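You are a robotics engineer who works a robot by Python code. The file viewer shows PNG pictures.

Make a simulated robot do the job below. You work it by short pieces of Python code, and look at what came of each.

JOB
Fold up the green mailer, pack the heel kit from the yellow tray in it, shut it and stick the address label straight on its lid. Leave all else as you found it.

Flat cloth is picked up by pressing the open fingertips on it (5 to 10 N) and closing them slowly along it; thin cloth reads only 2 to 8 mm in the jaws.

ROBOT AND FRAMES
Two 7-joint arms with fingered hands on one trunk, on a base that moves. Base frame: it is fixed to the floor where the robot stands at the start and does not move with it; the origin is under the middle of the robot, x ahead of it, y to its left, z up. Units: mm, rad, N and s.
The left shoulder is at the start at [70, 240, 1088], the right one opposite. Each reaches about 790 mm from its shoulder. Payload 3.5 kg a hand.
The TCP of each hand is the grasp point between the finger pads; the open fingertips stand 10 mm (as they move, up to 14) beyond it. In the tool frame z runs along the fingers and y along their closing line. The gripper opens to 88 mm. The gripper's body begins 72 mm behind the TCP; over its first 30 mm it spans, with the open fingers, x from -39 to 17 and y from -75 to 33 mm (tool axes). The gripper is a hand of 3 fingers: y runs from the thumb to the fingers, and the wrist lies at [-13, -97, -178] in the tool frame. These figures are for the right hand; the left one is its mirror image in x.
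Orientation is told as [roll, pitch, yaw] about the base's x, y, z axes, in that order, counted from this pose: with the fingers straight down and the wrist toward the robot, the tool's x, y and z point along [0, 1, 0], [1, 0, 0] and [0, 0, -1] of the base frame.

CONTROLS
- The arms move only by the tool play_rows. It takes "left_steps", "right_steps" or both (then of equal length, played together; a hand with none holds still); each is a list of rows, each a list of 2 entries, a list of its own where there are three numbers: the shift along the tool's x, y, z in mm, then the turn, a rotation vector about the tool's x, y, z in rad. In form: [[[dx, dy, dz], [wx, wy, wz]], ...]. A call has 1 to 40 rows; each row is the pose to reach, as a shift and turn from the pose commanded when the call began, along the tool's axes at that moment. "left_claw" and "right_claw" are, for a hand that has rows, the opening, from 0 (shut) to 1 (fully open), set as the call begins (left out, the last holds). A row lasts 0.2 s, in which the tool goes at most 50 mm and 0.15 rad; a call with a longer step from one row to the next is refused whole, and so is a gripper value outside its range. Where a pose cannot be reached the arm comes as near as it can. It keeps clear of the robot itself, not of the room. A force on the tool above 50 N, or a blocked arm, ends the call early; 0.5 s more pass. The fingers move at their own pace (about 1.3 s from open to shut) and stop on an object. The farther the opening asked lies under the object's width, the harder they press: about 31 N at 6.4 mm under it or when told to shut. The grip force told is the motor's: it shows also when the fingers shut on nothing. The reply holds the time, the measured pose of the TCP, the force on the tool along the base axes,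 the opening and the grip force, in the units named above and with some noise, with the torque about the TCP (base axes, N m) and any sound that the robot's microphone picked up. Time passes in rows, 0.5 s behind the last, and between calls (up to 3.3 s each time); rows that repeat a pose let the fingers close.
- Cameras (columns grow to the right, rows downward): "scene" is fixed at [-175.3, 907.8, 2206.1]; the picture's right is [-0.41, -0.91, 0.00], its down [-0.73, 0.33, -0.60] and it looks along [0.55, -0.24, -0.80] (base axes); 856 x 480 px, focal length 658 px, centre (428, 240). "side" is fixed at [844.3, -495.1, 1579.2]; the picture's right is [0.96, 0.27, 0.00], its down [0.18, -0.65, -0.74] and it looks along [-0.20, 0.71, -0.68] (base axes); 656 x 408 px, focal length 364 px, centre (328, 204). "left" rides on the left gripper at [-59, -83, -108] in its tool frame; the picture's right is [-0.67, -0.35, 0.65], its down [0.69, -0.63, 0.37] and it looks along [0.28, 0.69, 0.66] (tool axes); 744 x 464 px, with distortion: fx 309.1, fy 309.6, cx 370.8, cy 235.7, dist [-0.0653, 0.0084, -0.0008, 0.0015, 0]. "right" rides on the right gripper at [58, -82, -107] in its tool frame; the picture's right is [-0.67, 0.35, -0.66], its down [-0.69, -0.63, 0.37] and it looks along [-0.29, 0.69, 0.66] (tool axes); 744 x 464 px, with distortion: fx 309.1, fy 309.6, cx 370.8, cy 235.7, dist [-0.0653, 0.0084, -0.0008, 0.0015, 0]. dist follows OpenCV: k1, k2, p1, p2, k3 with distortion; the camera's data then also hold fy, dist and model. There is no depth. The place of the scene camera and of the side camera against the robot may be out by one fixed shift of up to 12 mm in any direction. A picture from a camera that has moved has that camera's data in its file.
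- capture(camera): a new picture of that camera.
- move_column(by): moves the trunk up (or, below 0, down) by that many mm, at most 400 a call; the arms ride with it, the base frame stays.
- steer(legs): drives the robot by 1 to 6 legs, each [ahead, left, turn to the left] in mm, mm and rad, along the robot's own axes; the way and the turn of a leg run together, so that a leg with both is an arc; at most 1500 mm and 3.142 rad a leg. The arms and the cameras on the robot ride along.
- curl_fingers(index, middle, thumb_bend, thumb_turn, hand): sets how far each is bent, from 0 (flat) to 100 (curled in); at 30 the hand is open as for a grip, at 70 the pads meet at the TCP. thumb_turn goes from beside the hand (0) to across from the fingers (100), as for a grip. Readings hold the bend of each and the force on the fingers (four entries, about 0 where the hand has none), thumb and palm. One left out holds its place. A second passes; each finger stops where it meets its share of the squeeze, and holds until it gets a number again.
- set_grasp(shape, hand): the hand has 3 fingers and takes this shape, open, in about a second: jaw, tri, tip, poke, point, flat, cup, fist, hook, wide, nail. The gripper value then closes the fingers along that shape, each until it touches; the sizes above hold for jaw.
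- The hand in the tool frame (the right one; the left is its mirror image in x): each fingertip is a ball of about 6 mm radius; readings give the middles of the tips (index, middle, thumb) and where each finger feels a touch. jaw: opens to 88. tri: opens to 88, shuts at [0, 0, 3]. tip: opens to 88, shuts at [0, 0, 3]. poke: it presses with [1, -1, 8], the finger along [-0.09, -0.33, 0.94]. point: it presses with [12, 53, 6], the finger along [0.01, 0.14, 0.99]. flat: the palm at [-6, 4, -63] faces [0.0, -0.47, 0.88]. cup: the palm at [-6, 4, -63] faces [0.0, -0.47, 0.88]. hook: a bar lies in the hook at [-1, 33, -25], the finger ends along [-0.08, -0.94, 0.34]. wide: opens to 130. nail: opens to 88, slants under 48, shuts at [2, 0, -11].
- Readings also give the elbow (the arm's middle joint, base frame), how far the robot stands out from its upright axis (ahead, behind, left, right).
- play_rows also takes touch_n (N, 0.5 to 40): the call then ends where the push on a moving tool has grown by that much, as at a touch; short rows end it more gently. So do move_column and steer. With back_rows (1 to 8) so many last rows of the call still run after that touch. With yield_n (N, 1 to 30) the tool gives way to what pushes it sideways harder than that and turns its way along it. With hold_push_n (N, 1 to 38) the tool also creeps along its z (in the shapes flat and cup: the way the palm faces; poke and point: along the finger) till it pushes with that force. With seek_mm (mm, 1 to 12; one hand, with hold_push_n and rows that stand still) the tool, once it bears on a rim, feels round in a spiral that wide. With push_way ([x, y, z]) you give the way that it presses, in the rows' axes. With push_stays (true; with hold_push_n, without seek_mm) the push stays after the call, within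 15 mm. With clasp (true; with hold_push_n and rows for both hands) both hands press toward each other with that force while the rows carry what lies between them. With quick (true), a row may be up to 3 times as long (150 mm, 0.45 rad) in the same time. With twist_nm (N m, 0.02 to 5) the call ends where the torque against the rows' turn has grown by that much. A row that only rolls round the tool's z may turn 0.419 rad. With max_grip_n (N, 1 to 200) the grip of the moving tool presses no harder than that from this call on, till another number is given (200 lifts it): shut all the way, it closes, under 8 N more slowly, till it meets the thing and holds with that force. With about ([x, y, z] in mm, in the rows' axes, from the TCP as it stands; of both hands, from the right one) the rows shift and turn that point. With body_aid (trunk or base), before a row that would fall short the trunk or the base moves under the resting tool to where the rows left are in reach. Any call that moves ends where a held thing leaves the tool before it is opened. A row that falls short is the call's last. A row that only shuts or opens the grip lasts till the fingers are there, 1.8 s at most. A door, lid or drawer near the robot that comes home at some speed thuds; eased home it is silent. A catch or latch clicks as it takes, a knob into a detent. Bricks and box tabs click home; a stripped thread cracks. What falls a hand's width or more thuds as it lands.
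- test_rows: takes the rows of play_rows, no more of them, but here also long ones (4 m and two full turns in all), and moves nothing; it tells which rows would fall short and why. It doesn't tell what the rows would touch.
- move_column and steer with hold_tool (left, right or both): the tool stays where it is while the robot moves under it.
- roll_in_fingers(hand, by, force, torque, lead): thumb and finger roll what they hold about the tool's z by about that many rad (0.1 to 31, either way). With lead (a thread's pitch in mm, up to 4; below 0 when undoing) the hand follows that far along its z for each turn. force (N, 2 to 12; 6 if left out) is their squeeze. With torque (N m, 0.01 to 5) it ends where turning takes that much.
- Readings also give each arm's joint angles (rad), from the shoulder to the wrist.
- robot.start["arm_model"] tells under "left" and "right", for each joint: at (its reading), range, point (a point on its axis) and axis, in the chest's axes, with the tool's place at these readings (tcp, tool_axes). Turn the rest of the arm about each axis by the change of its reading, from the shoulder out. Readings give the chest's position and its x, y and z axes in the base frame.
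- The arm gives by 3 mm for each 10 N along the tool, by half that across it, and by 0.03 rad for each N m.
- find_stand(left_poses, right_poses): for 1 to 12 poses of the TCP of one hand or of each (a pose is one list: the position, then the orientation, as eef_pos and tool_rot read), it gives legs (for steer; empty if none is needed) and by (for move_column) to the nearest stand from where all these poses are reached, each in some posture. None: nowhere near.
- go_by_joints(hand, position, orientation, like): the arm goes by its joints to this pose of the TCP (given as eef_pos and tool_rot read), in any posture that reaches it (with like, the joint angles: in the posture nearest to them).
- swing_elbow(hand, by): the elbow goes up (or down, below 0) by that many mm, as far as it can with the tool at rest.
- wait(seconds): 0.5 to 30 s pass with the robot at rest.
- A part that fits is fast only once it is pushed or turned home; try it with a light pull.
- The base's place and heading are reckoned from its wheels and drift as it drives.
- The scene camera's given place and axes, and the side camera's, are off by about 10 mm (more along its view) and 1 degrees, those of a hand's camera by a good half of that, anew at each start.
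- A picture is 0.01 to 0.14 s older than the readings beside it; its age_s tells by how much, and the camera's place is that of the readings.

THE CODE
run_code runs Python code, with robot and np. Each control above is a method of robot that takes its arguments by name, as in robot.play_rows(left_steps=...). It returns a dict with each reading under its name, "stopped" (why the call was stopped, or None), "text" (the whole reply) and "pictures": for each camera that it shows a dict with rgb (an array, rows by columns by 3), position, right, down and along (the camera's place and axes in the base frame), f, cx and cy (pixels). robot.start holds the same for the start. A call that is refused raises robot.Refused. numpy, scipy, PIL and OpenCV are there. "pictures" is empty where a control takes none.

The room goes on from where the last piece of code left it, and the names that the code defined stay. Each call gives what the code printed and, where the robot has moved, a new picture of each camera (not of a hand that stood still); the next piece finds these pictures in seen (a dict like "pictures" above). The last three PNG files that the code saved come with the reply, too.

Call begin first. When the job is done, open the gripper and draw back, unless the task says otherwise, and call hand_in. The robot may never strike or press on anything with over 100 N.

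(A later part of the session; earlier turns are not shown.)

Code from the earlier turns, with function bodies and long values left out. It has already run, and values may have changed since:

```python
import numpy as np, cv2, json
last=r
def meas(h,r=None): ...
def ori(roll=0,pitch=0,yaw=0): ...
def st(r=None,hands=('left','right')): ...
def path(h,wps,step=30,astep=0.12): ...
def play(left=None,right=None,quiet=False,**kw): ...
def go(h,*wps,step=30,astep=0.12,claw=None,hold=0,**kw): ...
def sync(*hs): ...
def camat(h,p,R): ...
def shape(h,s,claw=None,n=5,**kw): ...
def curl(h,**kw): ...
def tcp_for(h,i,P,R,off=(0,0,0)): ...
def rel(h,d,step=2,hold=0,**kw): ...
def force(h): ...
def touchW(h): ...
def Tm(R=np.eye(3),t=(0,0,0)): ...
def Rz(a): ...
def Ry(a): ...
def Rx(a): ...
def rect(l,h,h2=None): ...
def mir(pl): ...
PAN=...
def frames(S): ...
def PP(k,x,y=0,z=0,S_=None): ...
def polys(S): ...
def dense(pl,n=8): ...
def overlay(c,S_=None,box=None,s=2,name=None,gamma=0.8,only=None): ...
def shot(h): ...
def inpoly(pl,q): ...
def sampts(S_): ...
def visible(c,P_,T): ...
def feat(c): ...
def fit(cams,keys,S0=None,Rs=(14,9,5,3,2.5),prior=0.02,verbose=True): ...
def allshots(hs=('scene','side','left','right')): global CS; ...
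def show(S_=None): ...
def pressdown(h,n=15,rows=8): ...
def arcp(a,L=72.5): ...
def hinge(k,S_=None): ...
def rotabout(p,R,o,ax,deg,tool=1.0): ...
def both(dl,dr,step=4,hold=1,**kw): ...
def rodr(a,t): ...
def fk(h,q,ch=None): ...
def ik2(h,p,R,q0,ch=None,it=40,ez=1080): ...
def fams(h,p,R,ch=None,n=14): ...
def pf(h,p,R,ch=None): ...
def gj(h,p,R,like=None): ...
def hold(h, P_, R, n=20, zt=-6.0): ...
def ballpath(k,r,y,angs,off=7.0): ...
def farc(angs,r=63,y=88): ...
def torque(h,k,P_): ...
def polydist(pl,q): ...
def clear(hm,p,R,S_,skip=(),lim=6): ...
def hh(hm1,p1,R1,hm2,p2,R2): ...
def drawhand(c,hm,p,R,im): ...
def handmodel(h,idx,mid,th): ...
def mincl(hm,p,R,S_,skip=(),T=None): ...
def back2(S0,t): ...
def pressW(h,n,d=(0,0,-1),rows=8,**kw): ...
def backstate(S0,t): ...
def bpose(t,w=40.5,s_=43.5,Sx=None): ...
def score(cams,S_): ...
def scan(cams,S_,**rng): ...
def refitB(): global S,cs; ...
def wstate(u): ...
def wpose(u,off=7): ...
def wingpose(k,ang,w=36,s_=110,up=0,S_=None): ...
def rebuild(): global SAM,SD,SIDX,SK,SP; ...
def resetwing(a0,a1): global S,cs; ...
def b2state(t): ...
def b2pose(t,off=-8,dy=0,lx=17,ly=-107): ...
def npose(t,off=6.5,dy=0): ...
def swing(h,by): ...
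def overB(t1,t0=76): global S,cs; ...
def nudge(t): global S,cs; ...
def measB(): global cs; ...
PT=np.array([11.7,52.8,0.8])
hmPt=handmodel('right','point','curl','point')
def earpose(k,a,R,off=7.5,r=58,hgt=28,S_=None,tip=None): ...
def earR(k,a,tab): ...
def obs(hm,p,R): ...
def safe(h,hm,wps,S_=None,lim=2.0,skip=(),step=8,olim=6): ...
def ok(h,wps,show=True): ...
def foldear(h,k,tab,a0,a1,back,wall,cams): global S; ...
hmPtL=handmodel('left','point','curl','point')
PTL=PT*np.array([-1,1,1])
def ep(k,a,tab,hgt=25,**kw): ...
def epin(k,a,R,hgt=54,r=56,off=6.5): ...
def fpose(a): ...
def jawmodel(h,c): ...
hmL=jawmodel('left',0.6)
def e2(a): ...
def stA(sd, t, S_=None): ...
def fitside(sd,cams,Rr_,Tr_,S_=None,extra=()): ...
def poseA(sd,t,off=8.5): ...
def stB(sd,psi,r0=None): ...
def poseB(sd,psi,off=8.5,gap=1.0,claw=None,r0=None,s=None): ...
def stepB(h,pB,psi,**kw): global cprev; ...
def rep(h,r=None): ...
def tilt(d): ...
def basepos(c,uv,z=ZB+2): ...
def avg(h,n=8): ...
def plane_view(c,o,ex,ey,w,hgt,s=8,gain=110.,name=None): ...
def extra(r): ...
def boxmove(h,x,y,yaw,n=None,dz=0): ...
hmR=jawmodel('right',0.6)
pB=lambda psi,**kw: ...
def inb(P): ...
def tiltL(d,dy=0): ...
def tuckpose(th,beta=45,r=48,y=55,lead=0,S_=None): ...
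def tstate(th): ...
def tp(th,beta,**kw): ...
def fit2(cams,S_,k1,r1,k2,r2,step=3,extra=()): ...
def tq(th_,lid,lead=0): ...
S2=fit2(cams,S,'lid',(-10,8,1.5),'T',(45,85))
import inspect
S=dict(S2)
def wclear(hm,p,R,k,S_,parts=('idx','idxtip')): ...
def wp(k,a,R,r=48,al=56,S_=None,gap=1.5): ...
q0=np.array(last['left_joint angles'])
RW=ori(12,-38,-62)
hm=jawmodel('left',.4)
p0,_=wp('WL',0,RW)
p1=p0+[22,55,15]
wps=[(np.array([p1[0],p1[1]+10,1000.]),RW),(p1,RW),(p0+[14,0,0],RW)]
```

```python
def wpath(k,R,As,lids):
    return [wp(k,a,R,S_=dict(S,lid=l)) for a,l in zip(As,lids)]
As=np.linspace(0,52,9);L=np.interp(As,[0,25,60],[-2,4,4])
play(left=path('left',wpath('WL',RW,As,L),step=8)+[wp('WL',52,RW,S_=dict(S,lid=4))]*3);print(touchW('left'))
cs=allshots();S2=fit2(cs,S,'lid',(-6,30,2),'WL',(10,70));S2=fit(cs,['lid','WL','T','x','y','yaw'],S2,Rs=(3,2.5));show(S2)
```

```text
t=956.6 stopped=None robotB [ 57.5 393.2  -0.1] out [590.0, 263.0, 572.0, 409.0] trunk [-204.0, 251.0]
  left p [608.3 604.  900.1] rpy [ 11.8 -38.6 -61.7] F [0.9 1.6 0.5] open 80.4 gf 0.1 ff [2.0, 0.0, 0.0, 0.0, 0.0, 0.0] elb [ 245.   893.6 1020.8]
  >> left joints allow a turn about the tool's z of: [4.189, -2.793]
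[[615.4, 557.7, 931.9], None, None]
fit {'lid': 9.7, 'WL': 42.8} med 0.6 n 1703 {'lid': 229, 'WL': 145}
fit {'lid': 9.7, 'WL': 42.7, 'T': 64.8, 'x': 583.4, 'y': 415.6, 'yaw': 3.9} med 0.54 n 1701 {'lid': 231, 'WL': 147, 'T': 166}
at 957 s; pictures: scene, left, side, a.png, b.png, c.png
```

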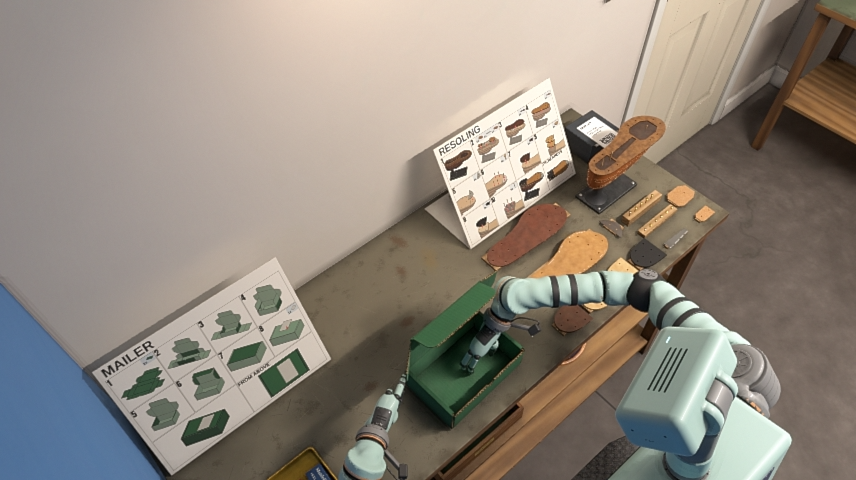

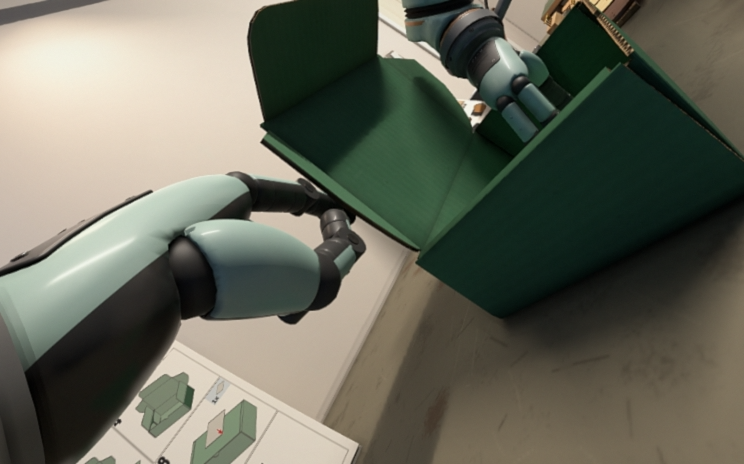

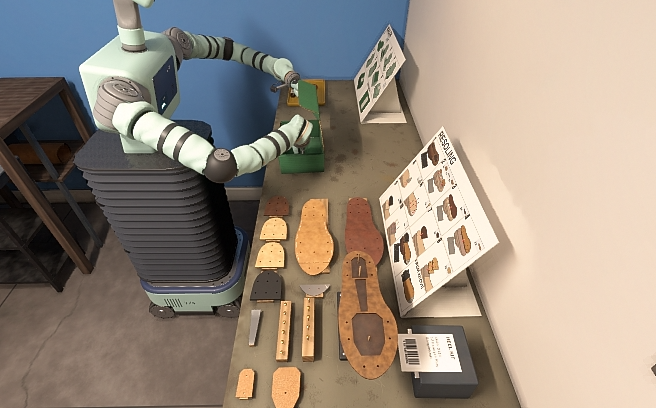

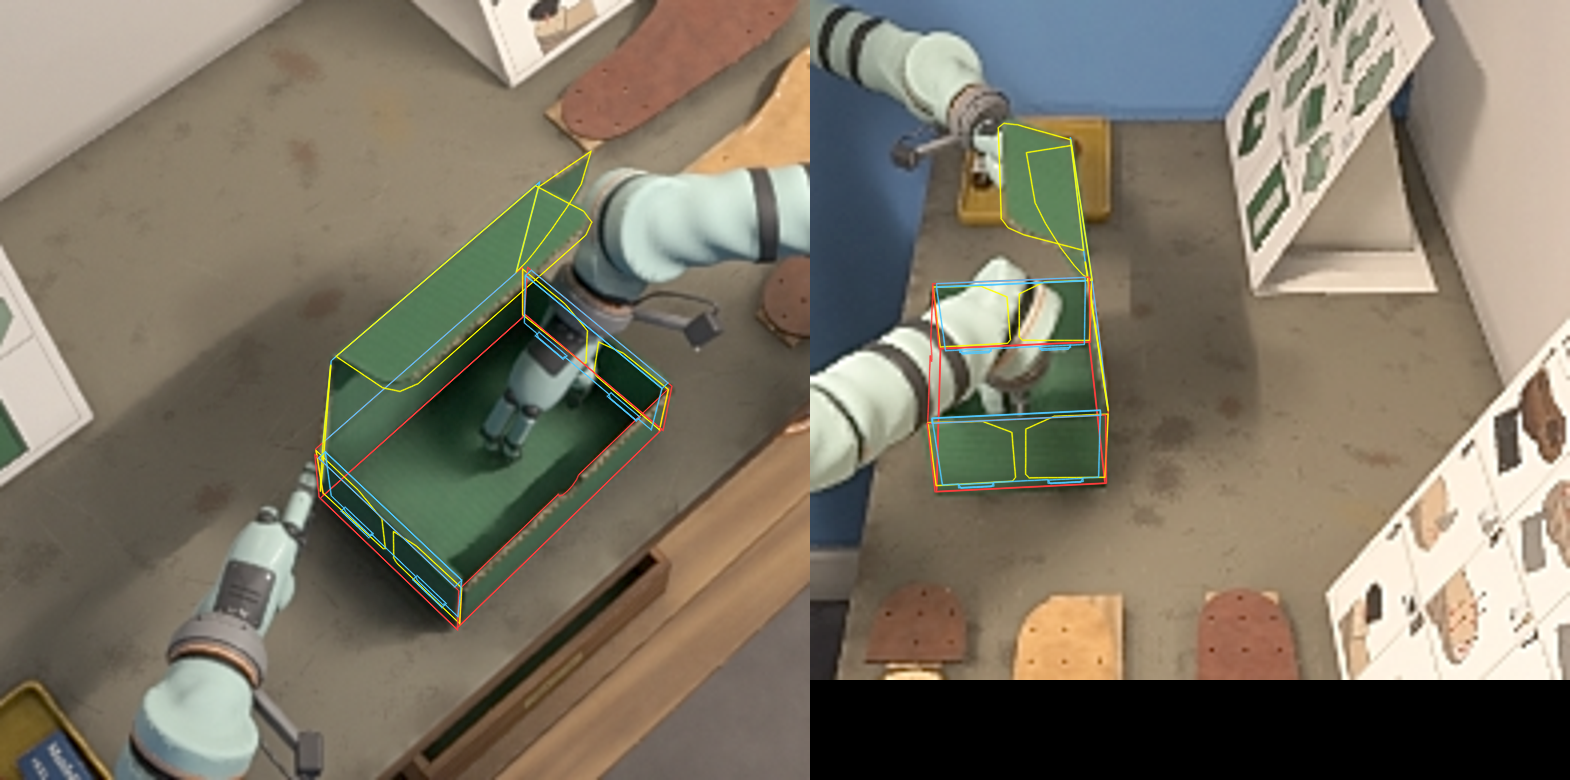

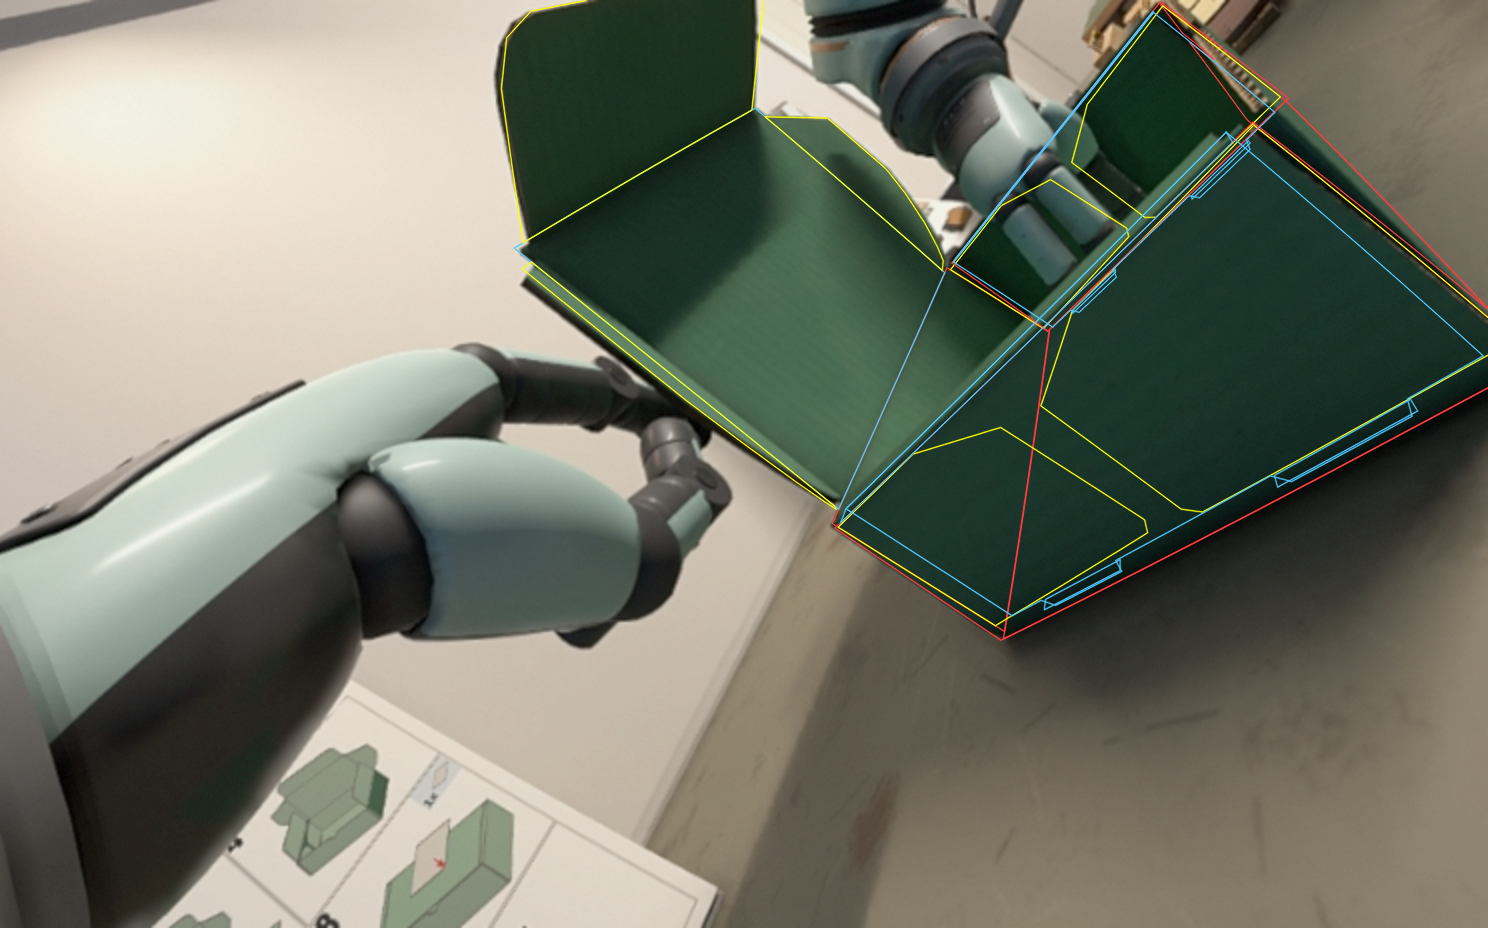

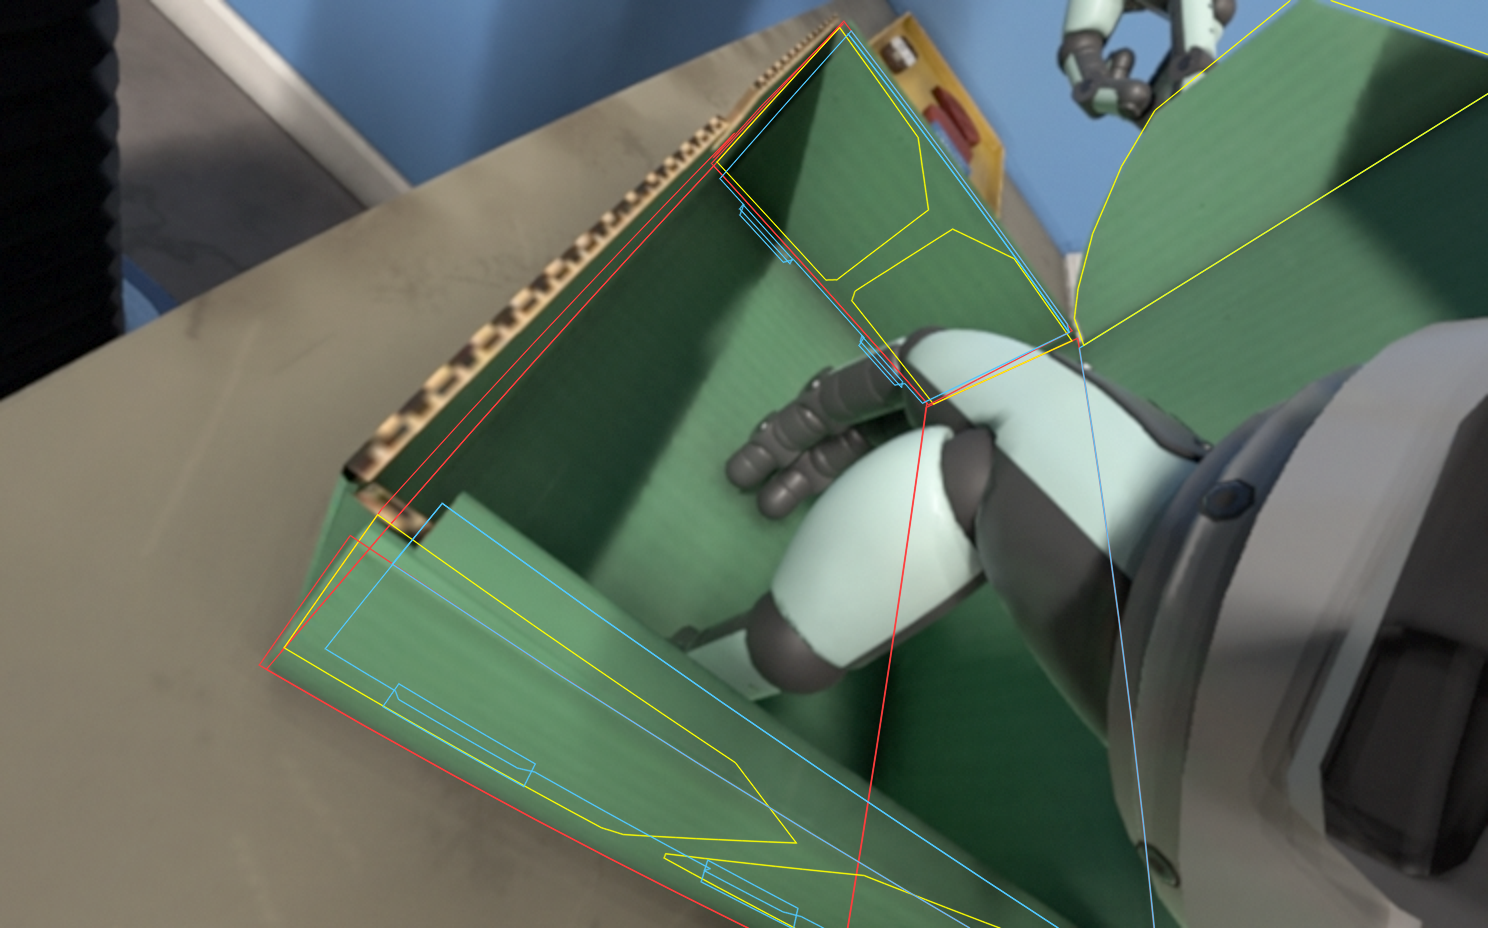

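```python
print('right hand vs box',clear(hmR,*meas('right'),S2,lim=25))
lidof=lambda a:np.interp(a,[0,25,50,90,130],[-2,6,8,3,-3])
def wfold(h,k,R,a0,a1,back):
    global S,S2
    As=np.linspace(a0,a1,int((a1-a0)/5)+2)[1:];ps=wpath(k,R,As,lidof(As))
    play(**{h:path(h,ps,step=8)+[ps[-1]]*3});print(touchW(h))
    cs=allshots();S2=fit2(cs,S,'lid',(-14,14,2),k,(a1-20,a1+14));S2=fit(cs,['lid',k,'T','x','y','yaw'],S2,Rs=(3,2.5))
    As=np.linspace(a1,back,10)[1:];ps=wpath(k,R,As,np.full(9,0.))
    play(**{h:ps+[ps[-1]]*3})
    cs=allshots();S2=fit2(cs,S2,'lid',(-10,14,2),k,(back-4,110));S2=fit(cs,['lid',k,'T','x','y','yaw'],S2,Rs=(3,2.5));S=S2
wfold('left','WL',RW,47,120,68);show(S)
```

```text
right hand vs box {'midtip/base': 0.5, 'thtip/base': 0.8, 'idx/base': 9.6, 'th/base': 15.1, 'mid/base': 9.7, 'idxtip/base': 0.4, 'th/FR': 19.5, 'thtip/FR': 20.2, 'thm/FR': 17.6, 'th/BR': 24.3, 'thtip/BR': 24.8, 'thm/BR': 22.7, 'wrist/T': 25.0, 'th/R': 22.9, 'thtip/R': 23.6, 'thm/R': 20.9, 'th/Rr': 23.2, 'thm/Rr': 15.4, 'th/Ri': 14.5, 'thtip/Ri': 15.2, 'thm/Ri': 12.5, 'midtip/table': 2.2, 'thtip/table': 2.5, 'idx/table': 11.3, 'th/table': 16.8, 'mid/table': 11.4, 'idxtip/table': 2.1}
t=960.4 stopped=None robotB [ 57.5 393.2  -0.1] out [590.0, 263.0, 561.0, 409.0] trunk [-204.0, 251.0]
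  left p [602.8 551.1 904.3] rpy [ 11.7 -38.2 -61.5] F [-0.6  3.4  0.1] open 80.4 gf 0.1 ff [2.7, 0.0, 0.0, 0.0, 0.0, 0.0] elb [ 277.5  879.8 1042.3]
  >> left joints allow a turn about the tool's z of: [4.189, -2.793]
[[620.1, 504.4, 935.6], None, None]
fit {'lid': 4.4, 'WL': 122.0} med 0.56 n 1712 {'lid': 200, 'WL': 119}
fit {'lid': 4.3, 'WL': 121.8, 'T': 65.6, 'x': 583.3, 'y': 415.8, 'yaw': 3.9} med 0.52 n 1726 {'lid': 205, 'WL': 119, 'T': 174}
t=963.3 stopped=None robotB [ 57.6 393.2  -0.1] out [590.0, 263.0, 572.0, 409.0] trunk [-204.0, 251.0]
  left p [603.3 592.9 902.6] rpy [ 11.8 -38.2 -61.7] F [-0.4  0.6  0.5] open 0.0 gf 0.2 ff [0.1, 0.0, 0.0, 0.0, 0.0, 0.0] elb [ 247.6  891.2 1023.9]
  >> left joints allow a turn about the tool's z of: [4.189, -2.793]
fit {'lid': 4.3, 'WL': 85.1} med 0.5 n 1716 {'lid': 198, 'WL': 127}
fit {'lid': 4.4, 'WL': 84.9, 'T': 63.3, 'x': 583.3, 'y': 415.5, 'yaw': 3.7} med 0.48 n 1721 {'lid': 199, 'WL': 128, 'T': 185}
at 963 s; pictures: scene, left, side, a.png, b.png, c.png
```

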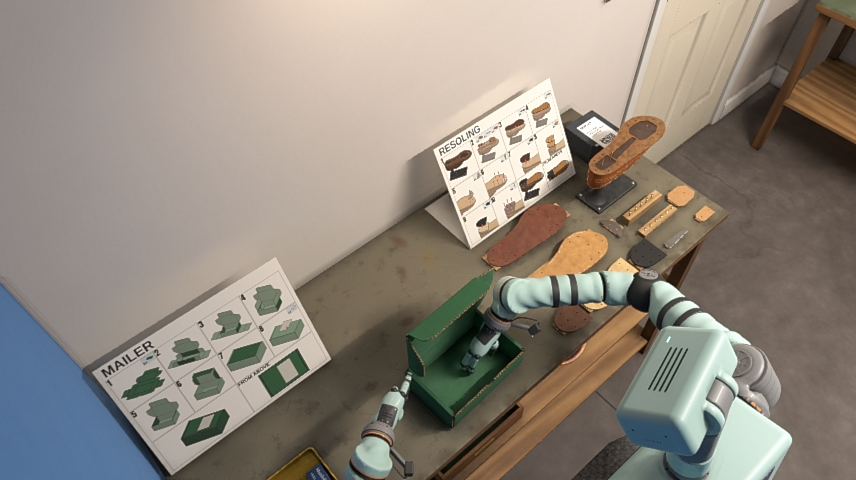

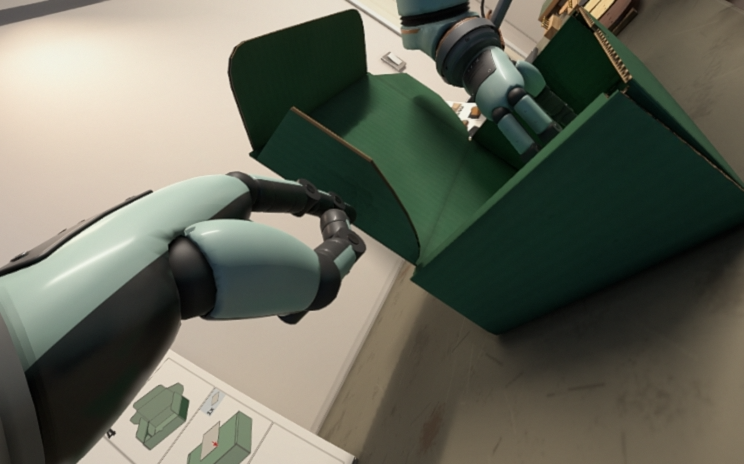

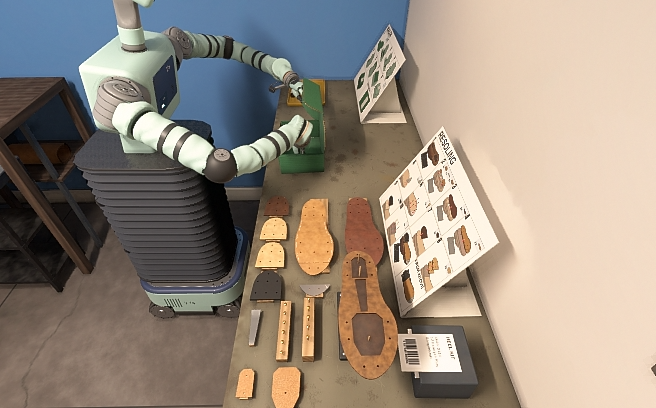

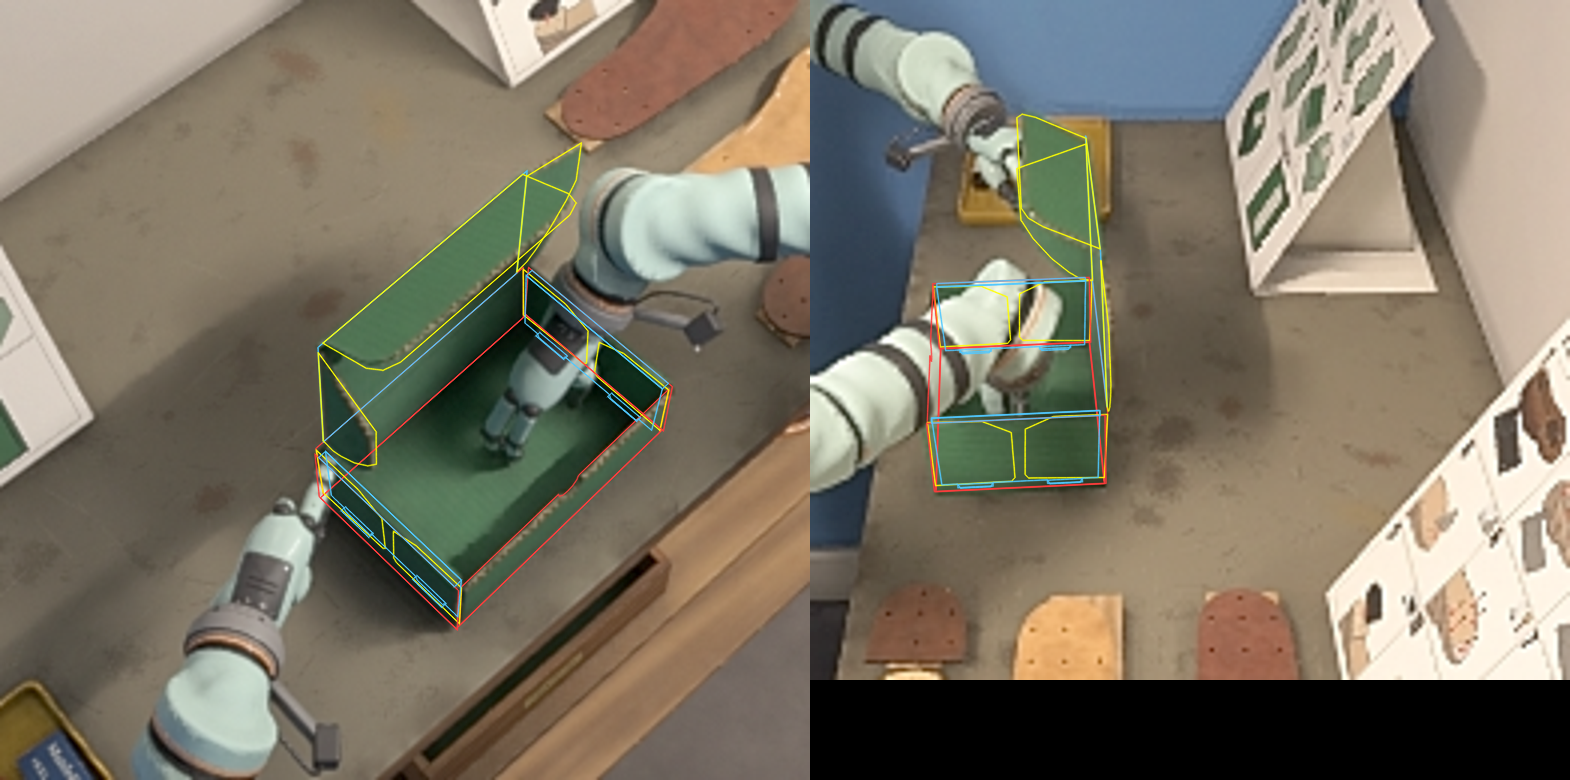

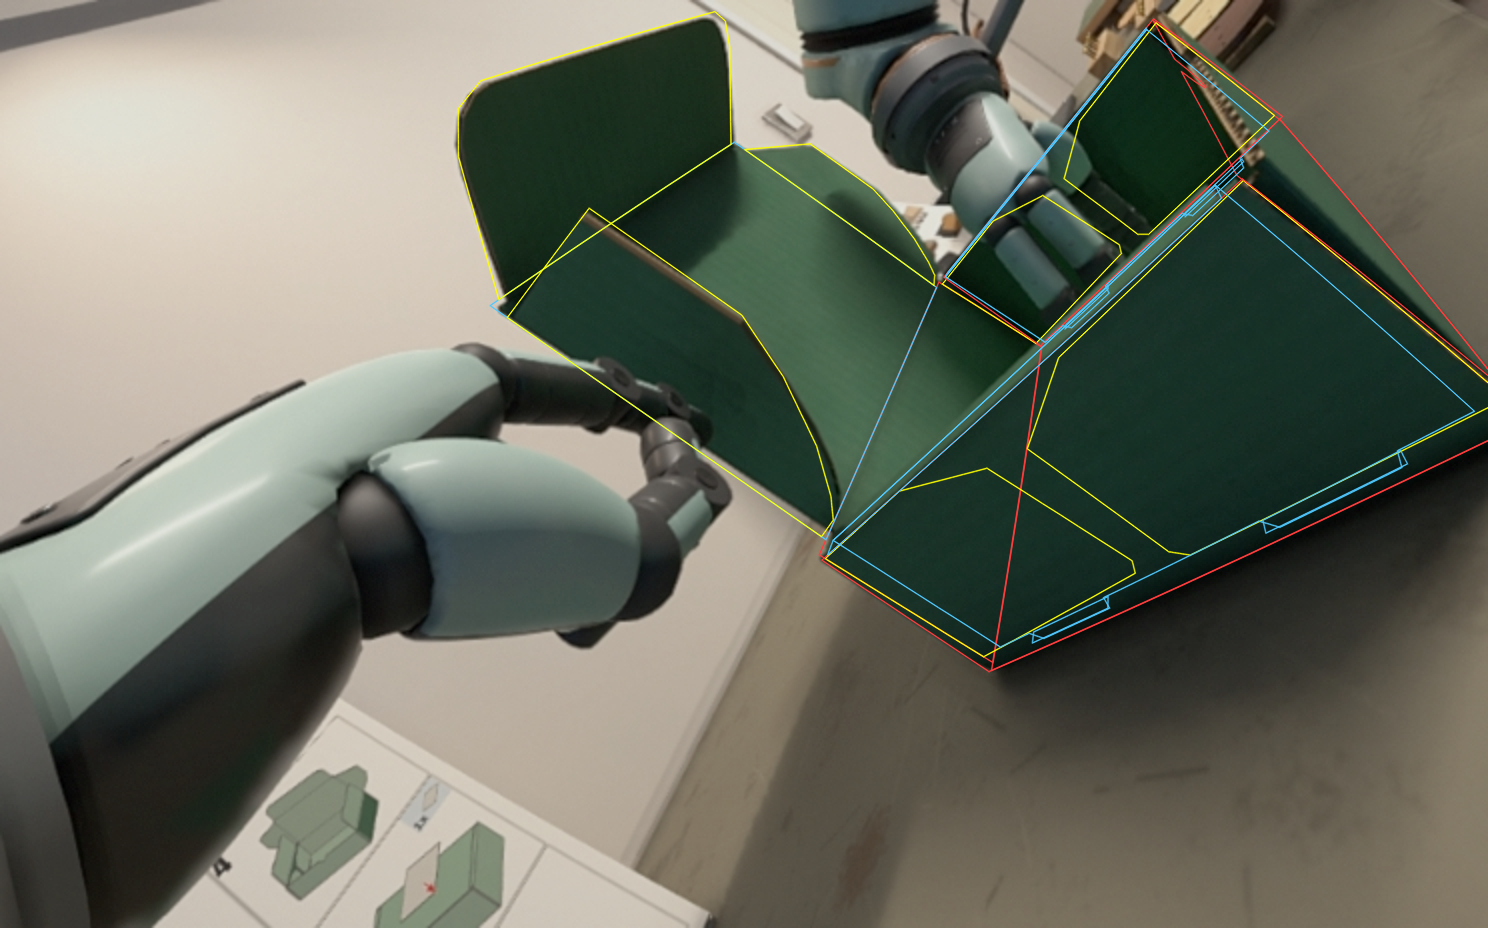

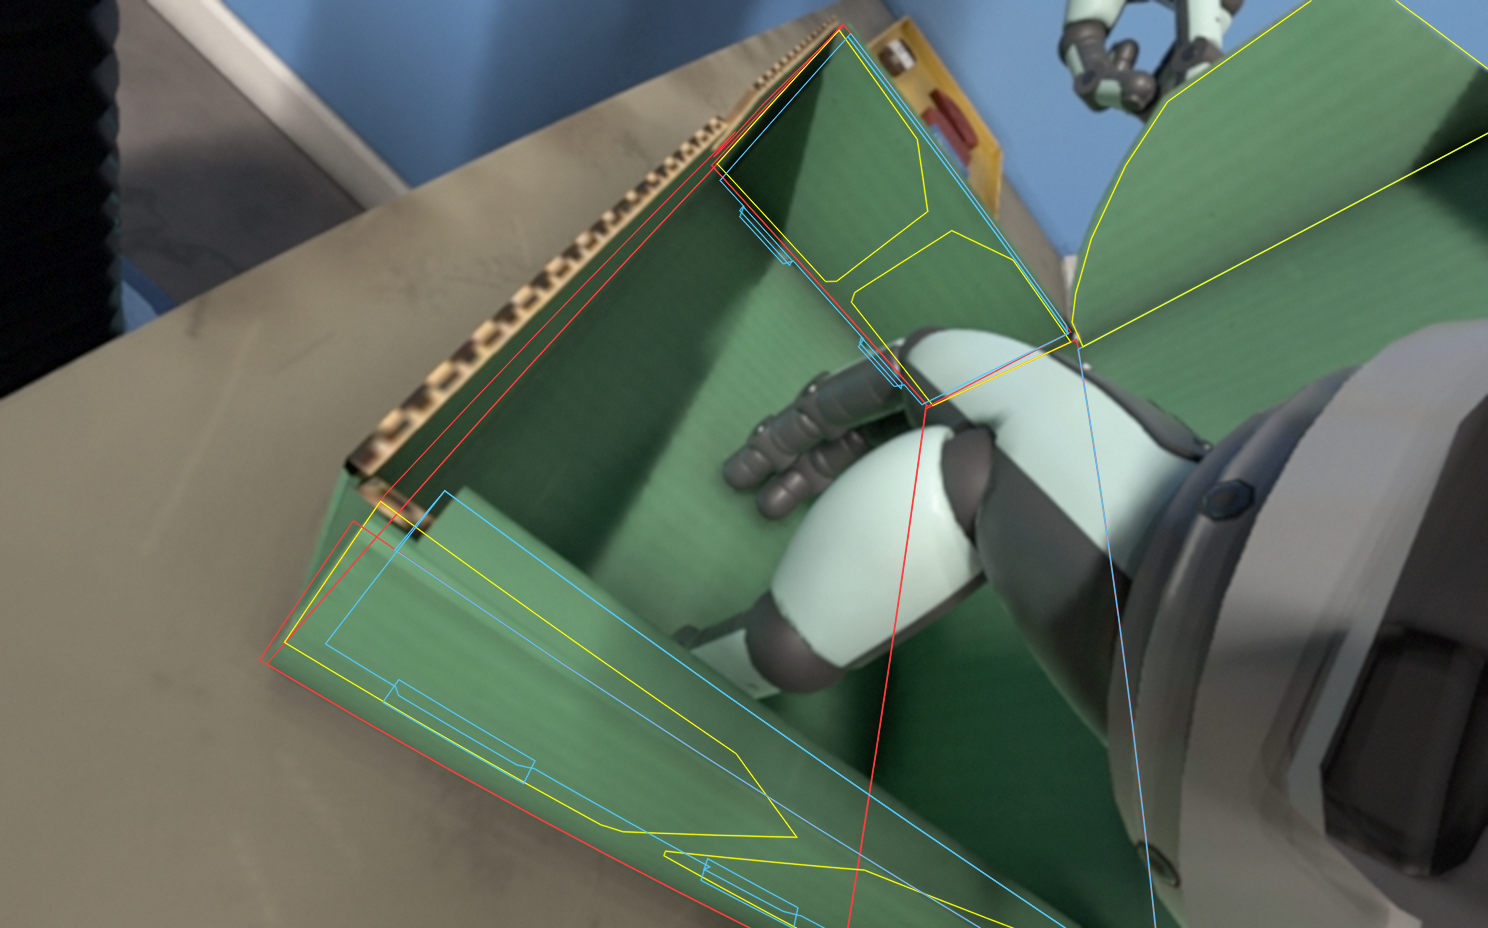

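```python
lidof=lambda a:np.interp(a,[0,25,50,90,130],[0,7,8,4,4])
wfold('left','WL',RW,68,130,76);show(S)
```

```text
t=967.1 stopped=None robotB [ 57.5 393.2  -0.1] out [590.0, 263.0, 558.0, 408.0] trunk [-204.0, 251.0]
  left p [602.8 542.6 900.5] rpy [ 11.7 -38.2 -61.8] F [-0.3  2.3  0. ] open 0.0 gf 0.1 ff [2.3, 0.1, 0.0, 0.0, 0.1, 0.0] elb [ 282.3  880.  1042.9]
  >> left joints allow a turn about the tool's z of: [4.189, -2.793]
[[619.2, 495.6, 932.3], None, None]
fit {'lid': 3.7, 'WL': 130.1} med 0.5 n 1649 {'lid': 211, 'WL': 109}
fit {'lid': 3.7, 'WL': 130.1, 'T': 62.4, 'x': 583.2, 'y': 415.5, 'yaw': 3.7} med 0.5 n 1670 {'lid': 213, 'WL': 111, 'T': 160}
t=969.8 stopped=None robotB [ 57.5 393.2  -0.1] out [589.0, 263.0, 572.0, 409.0] trunk [-204.0, 251.0]
  left p [600.3 586.1 904.7] rpy [ 11.8 -38.2 -61.8] F [-0.2 -0.2  0.9] open 80.6 gf 0.0 ff [0.0, 0.0, 0.0, 0.0, 0.0, 0.0] elb [ 252.3  887.4 1026.5]
  >> left joints allow a turn about the tool's z of: [4.189, -2.793]
fit {'lid': 3.7, 'WL': 94.4} med 0.49 n 1726 {'lid': 209, 'WL': 134}
fit {'lid': 3.7, 'WL': 94.2, 'T': 62.0, 'x': 583.0, 'y': 415.3, 'yaw': 3.7} med 0.43 n 1729 {'lid': 211, 'WL': 134, 'T': 157}
at 970 s; pictures: scene, left, side, a.png, b.png, c.png
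```

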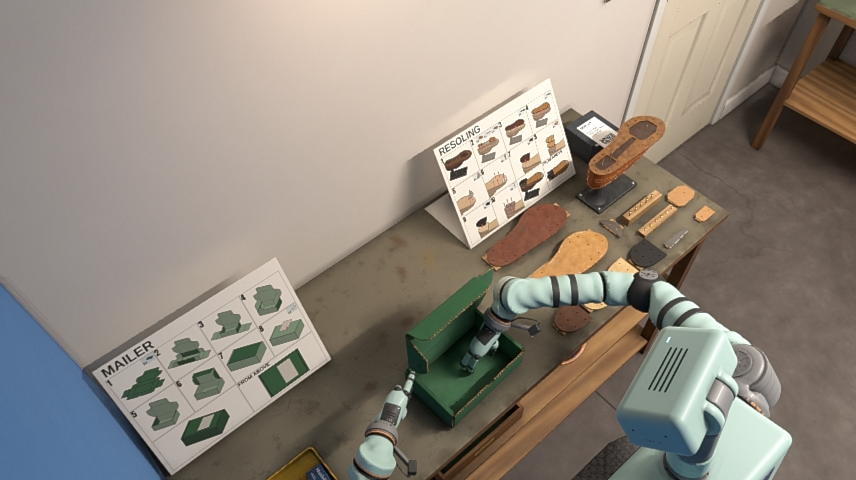

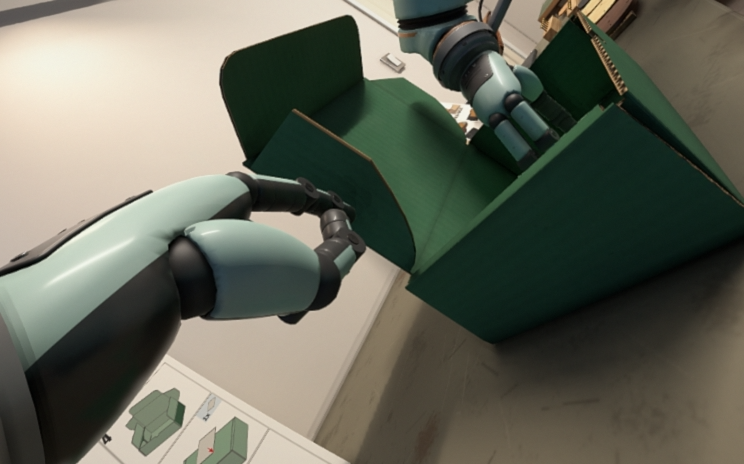

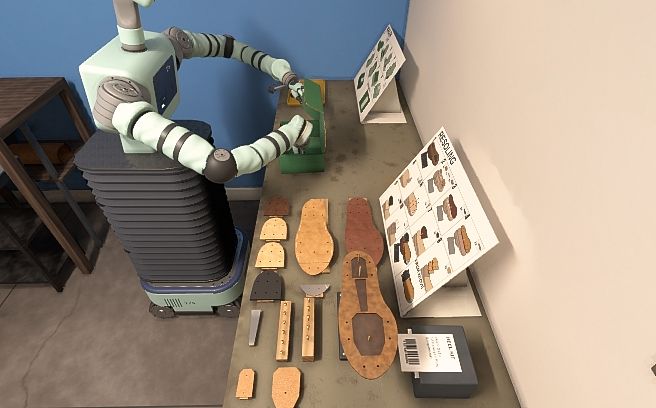

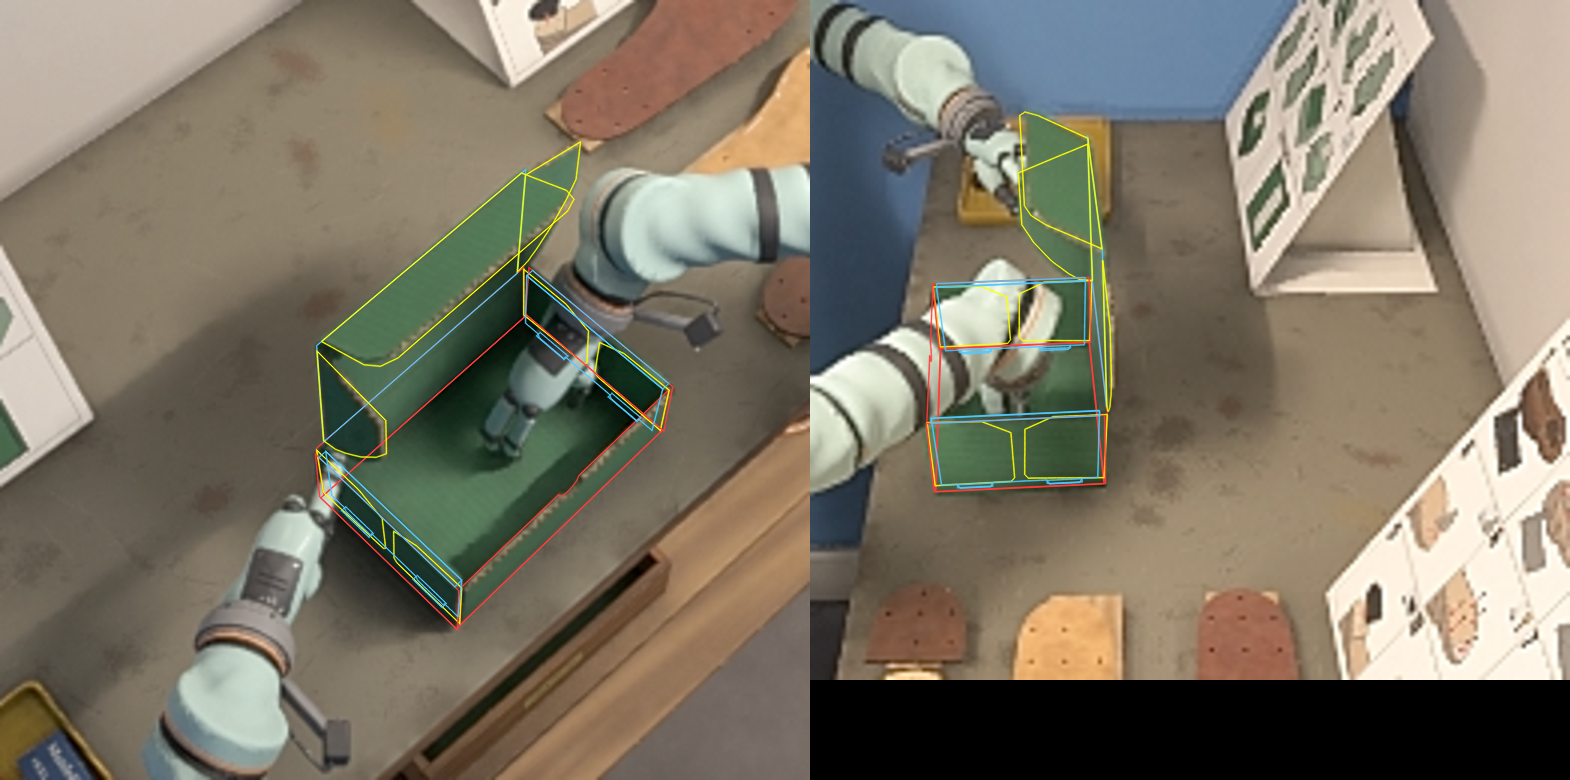

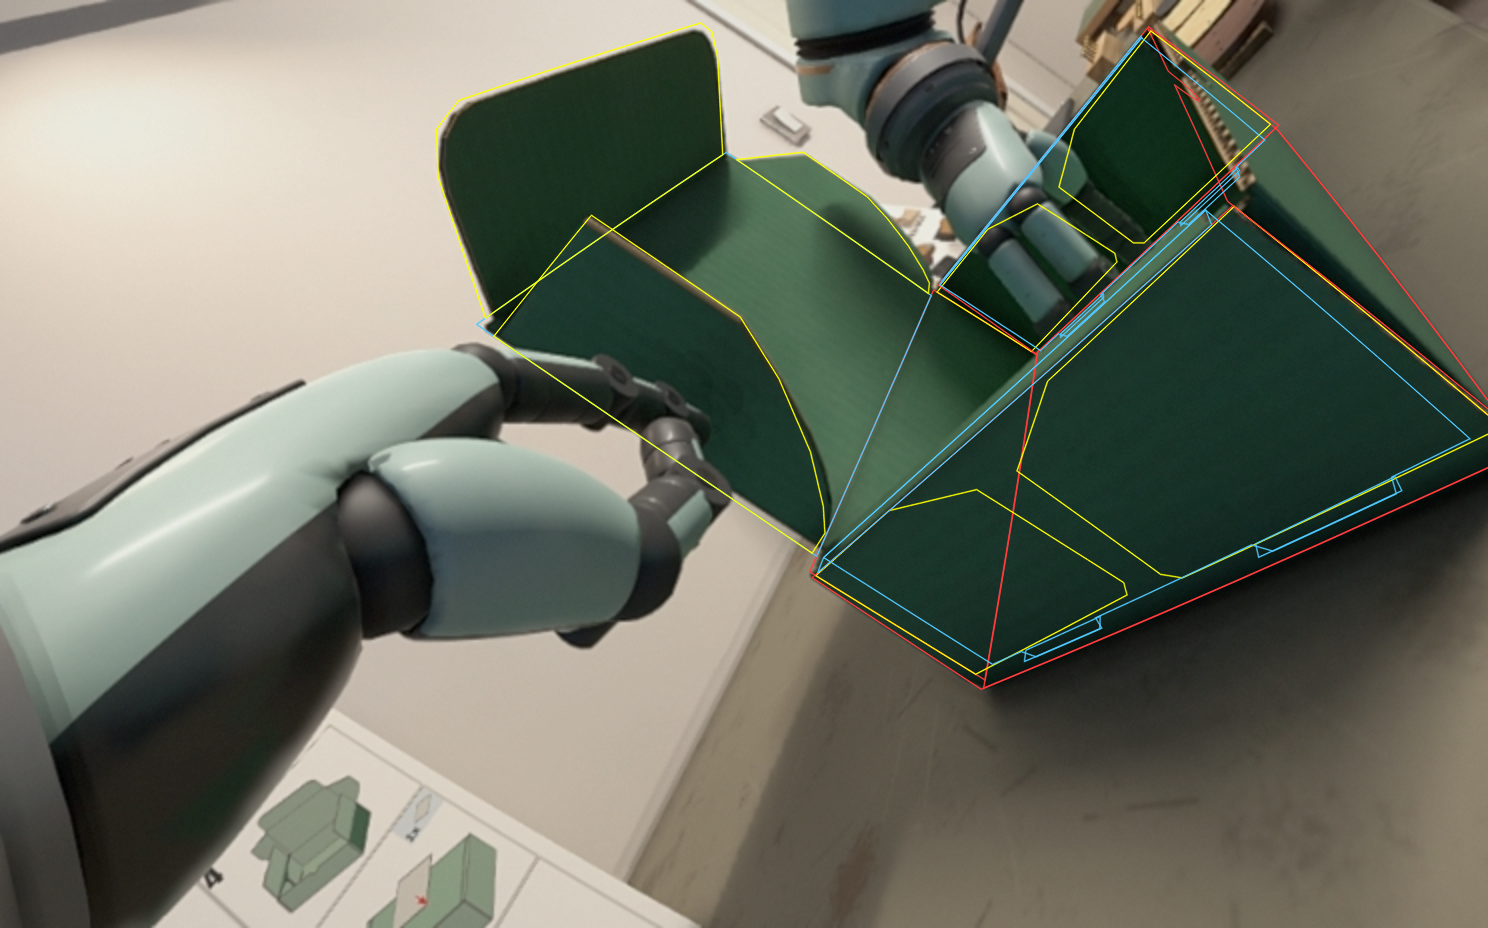

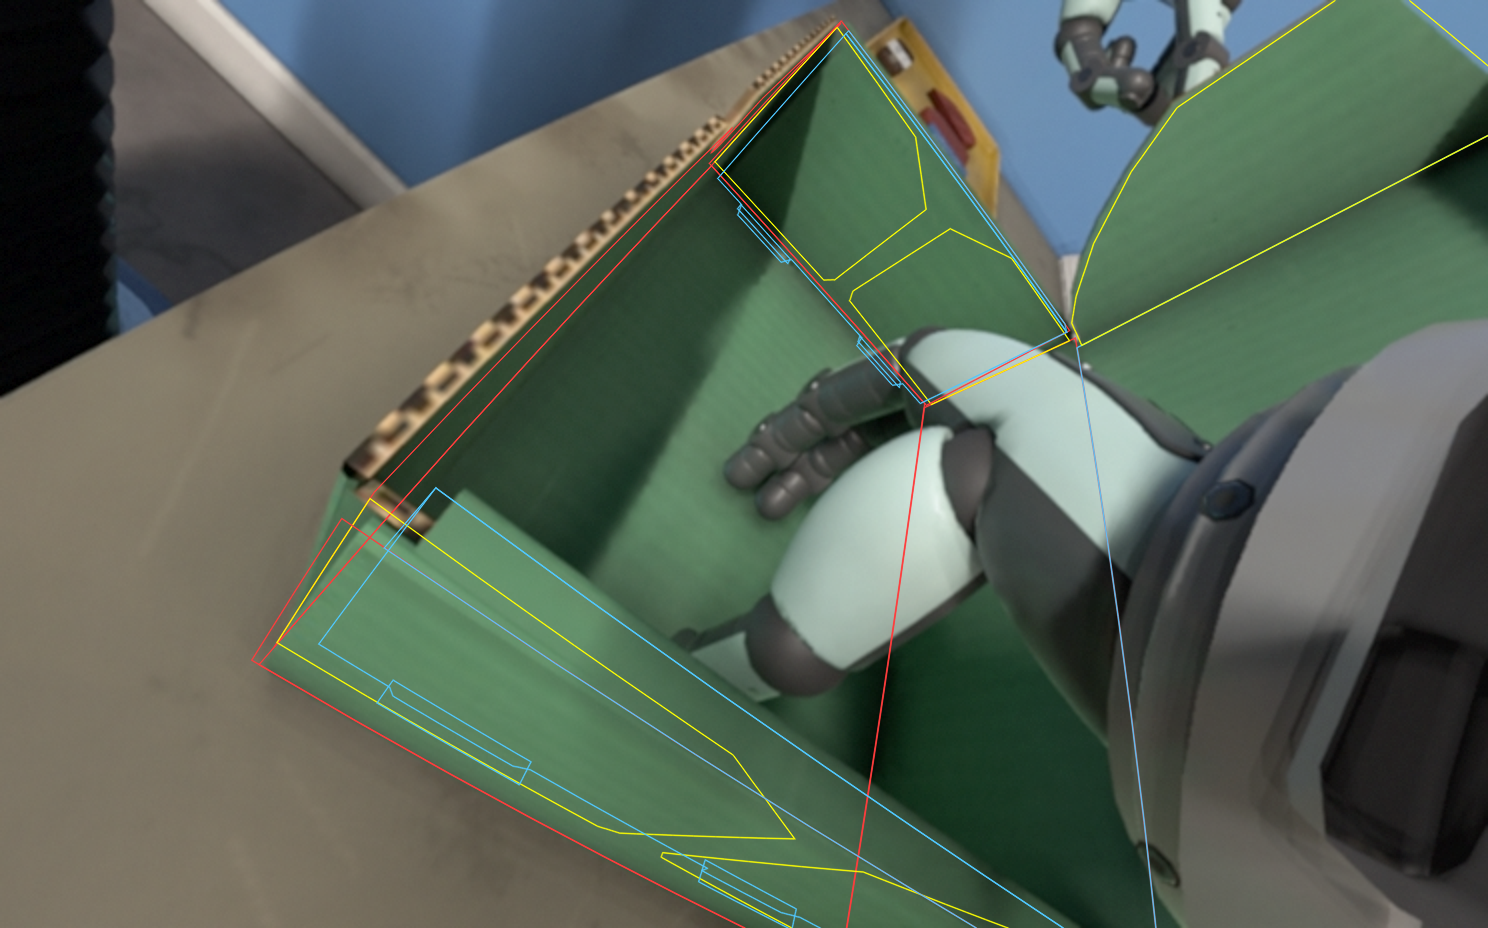

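```python
def bp(x,y,z,S_=None): return PP('base',x,y,z,S_)
res=[]
Sx=dict(S,lid=11)
for yaw in(-10,-25,-40,-55):
  for x in(-5,-12,-20):
    for y in(10,25,40):
        R=ori(0,1.0,yaw+S['yaw']);p=bp(x,y,30)
        c=min(mincl(hmL,p+[0,0,dz],R,Sx,skip=('idxtip','midtip','thtip') if dz<0 else ()) for dz in(-10,0,40,80))
        res.append((round(float(c),1),yaw,x,y))
print(sorted(res)[::-1][:8])
RWr=ori(-12,-38,62+2*S['yaw'])
for a in(0,45,90,130):
    p,R=wp('WR',a,RWr);print(a,p,mincl(hmPt,p,R,dict(S,WR=a),skip=('idx','idxtip')),obs(hmPt,p,R))
    pf('right',p,R) if a in(0,130) else None
print(last['right_joint angles'])
```

```text
[(19.3, -10, -5, 40), (19.3, -10, -5, 25), (19.3, -10, -5, 10), (18.2, -25, -12, 40), (18.2, -25, -12, 25), (18.2, -25, -12, 10), (17.0, -10, -12, 40), (17.0, -10, -12, 25)]
0 [686.3 223.5 901.9] 6.104767310861801 (78.3, 'soles', 'cam')
right [686.3 223.5 901.9] [-12.  -38.   69.4]
     [1.37, 1.1, -1.58, 1.35, 0.26, 0.61, 0.72] 0.98 [ 362.8  -44.7 1109.7]
     [1.53, 1.08, -1.85, 1.35, -2.23, -0.69, -2.29] 0.63 [ 374.4  -32.3 1136.9]
     [0.89, 0.91, -0.69, 1.33, 2.5, -0.73, -1.24] 0.37 [ 328.9  -39.8 1000.4]
45 [637.4 228.  901.3] 15.745467482675043 (77.7, 'soles', 'cam')
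90 [615.  257.9 901.1] 28.392540670993313 (77.5, 'soles', 'cam')
130 [618.  290.8 901.1] 32.81226067018435 (81.8, 'soles', 'cam')
right [618.  290.8 901.1] [-12.  -38.   69.4]
     [1.06, 1.1, -1.15, 1.74, -0.38, 0.19, 1.37] 0.77 [ 329.7  -65.7 1056. ]
     [1.36, 1.15, -1.58, 1.74, 0.89, 0.3, 0.21] 0.77 [ 352.7  -56.  1114.8]
     [0.9, 1.03, -0.91, 1.73, 2.24, -0.3, -1.09] 0.62 [ 316.4  -62.3 1019.6]
     [1.29, 1.15, -1.48, 1.74, -2.29, -0.25, -2.65] 0.35 [ 347.4  -59.9 1101.8]
[1.182, 0.637, -1.042, 1.403, 1.936, -1.189, -0.442]
at 970 s; pictures: none, as the robot has not moved
```

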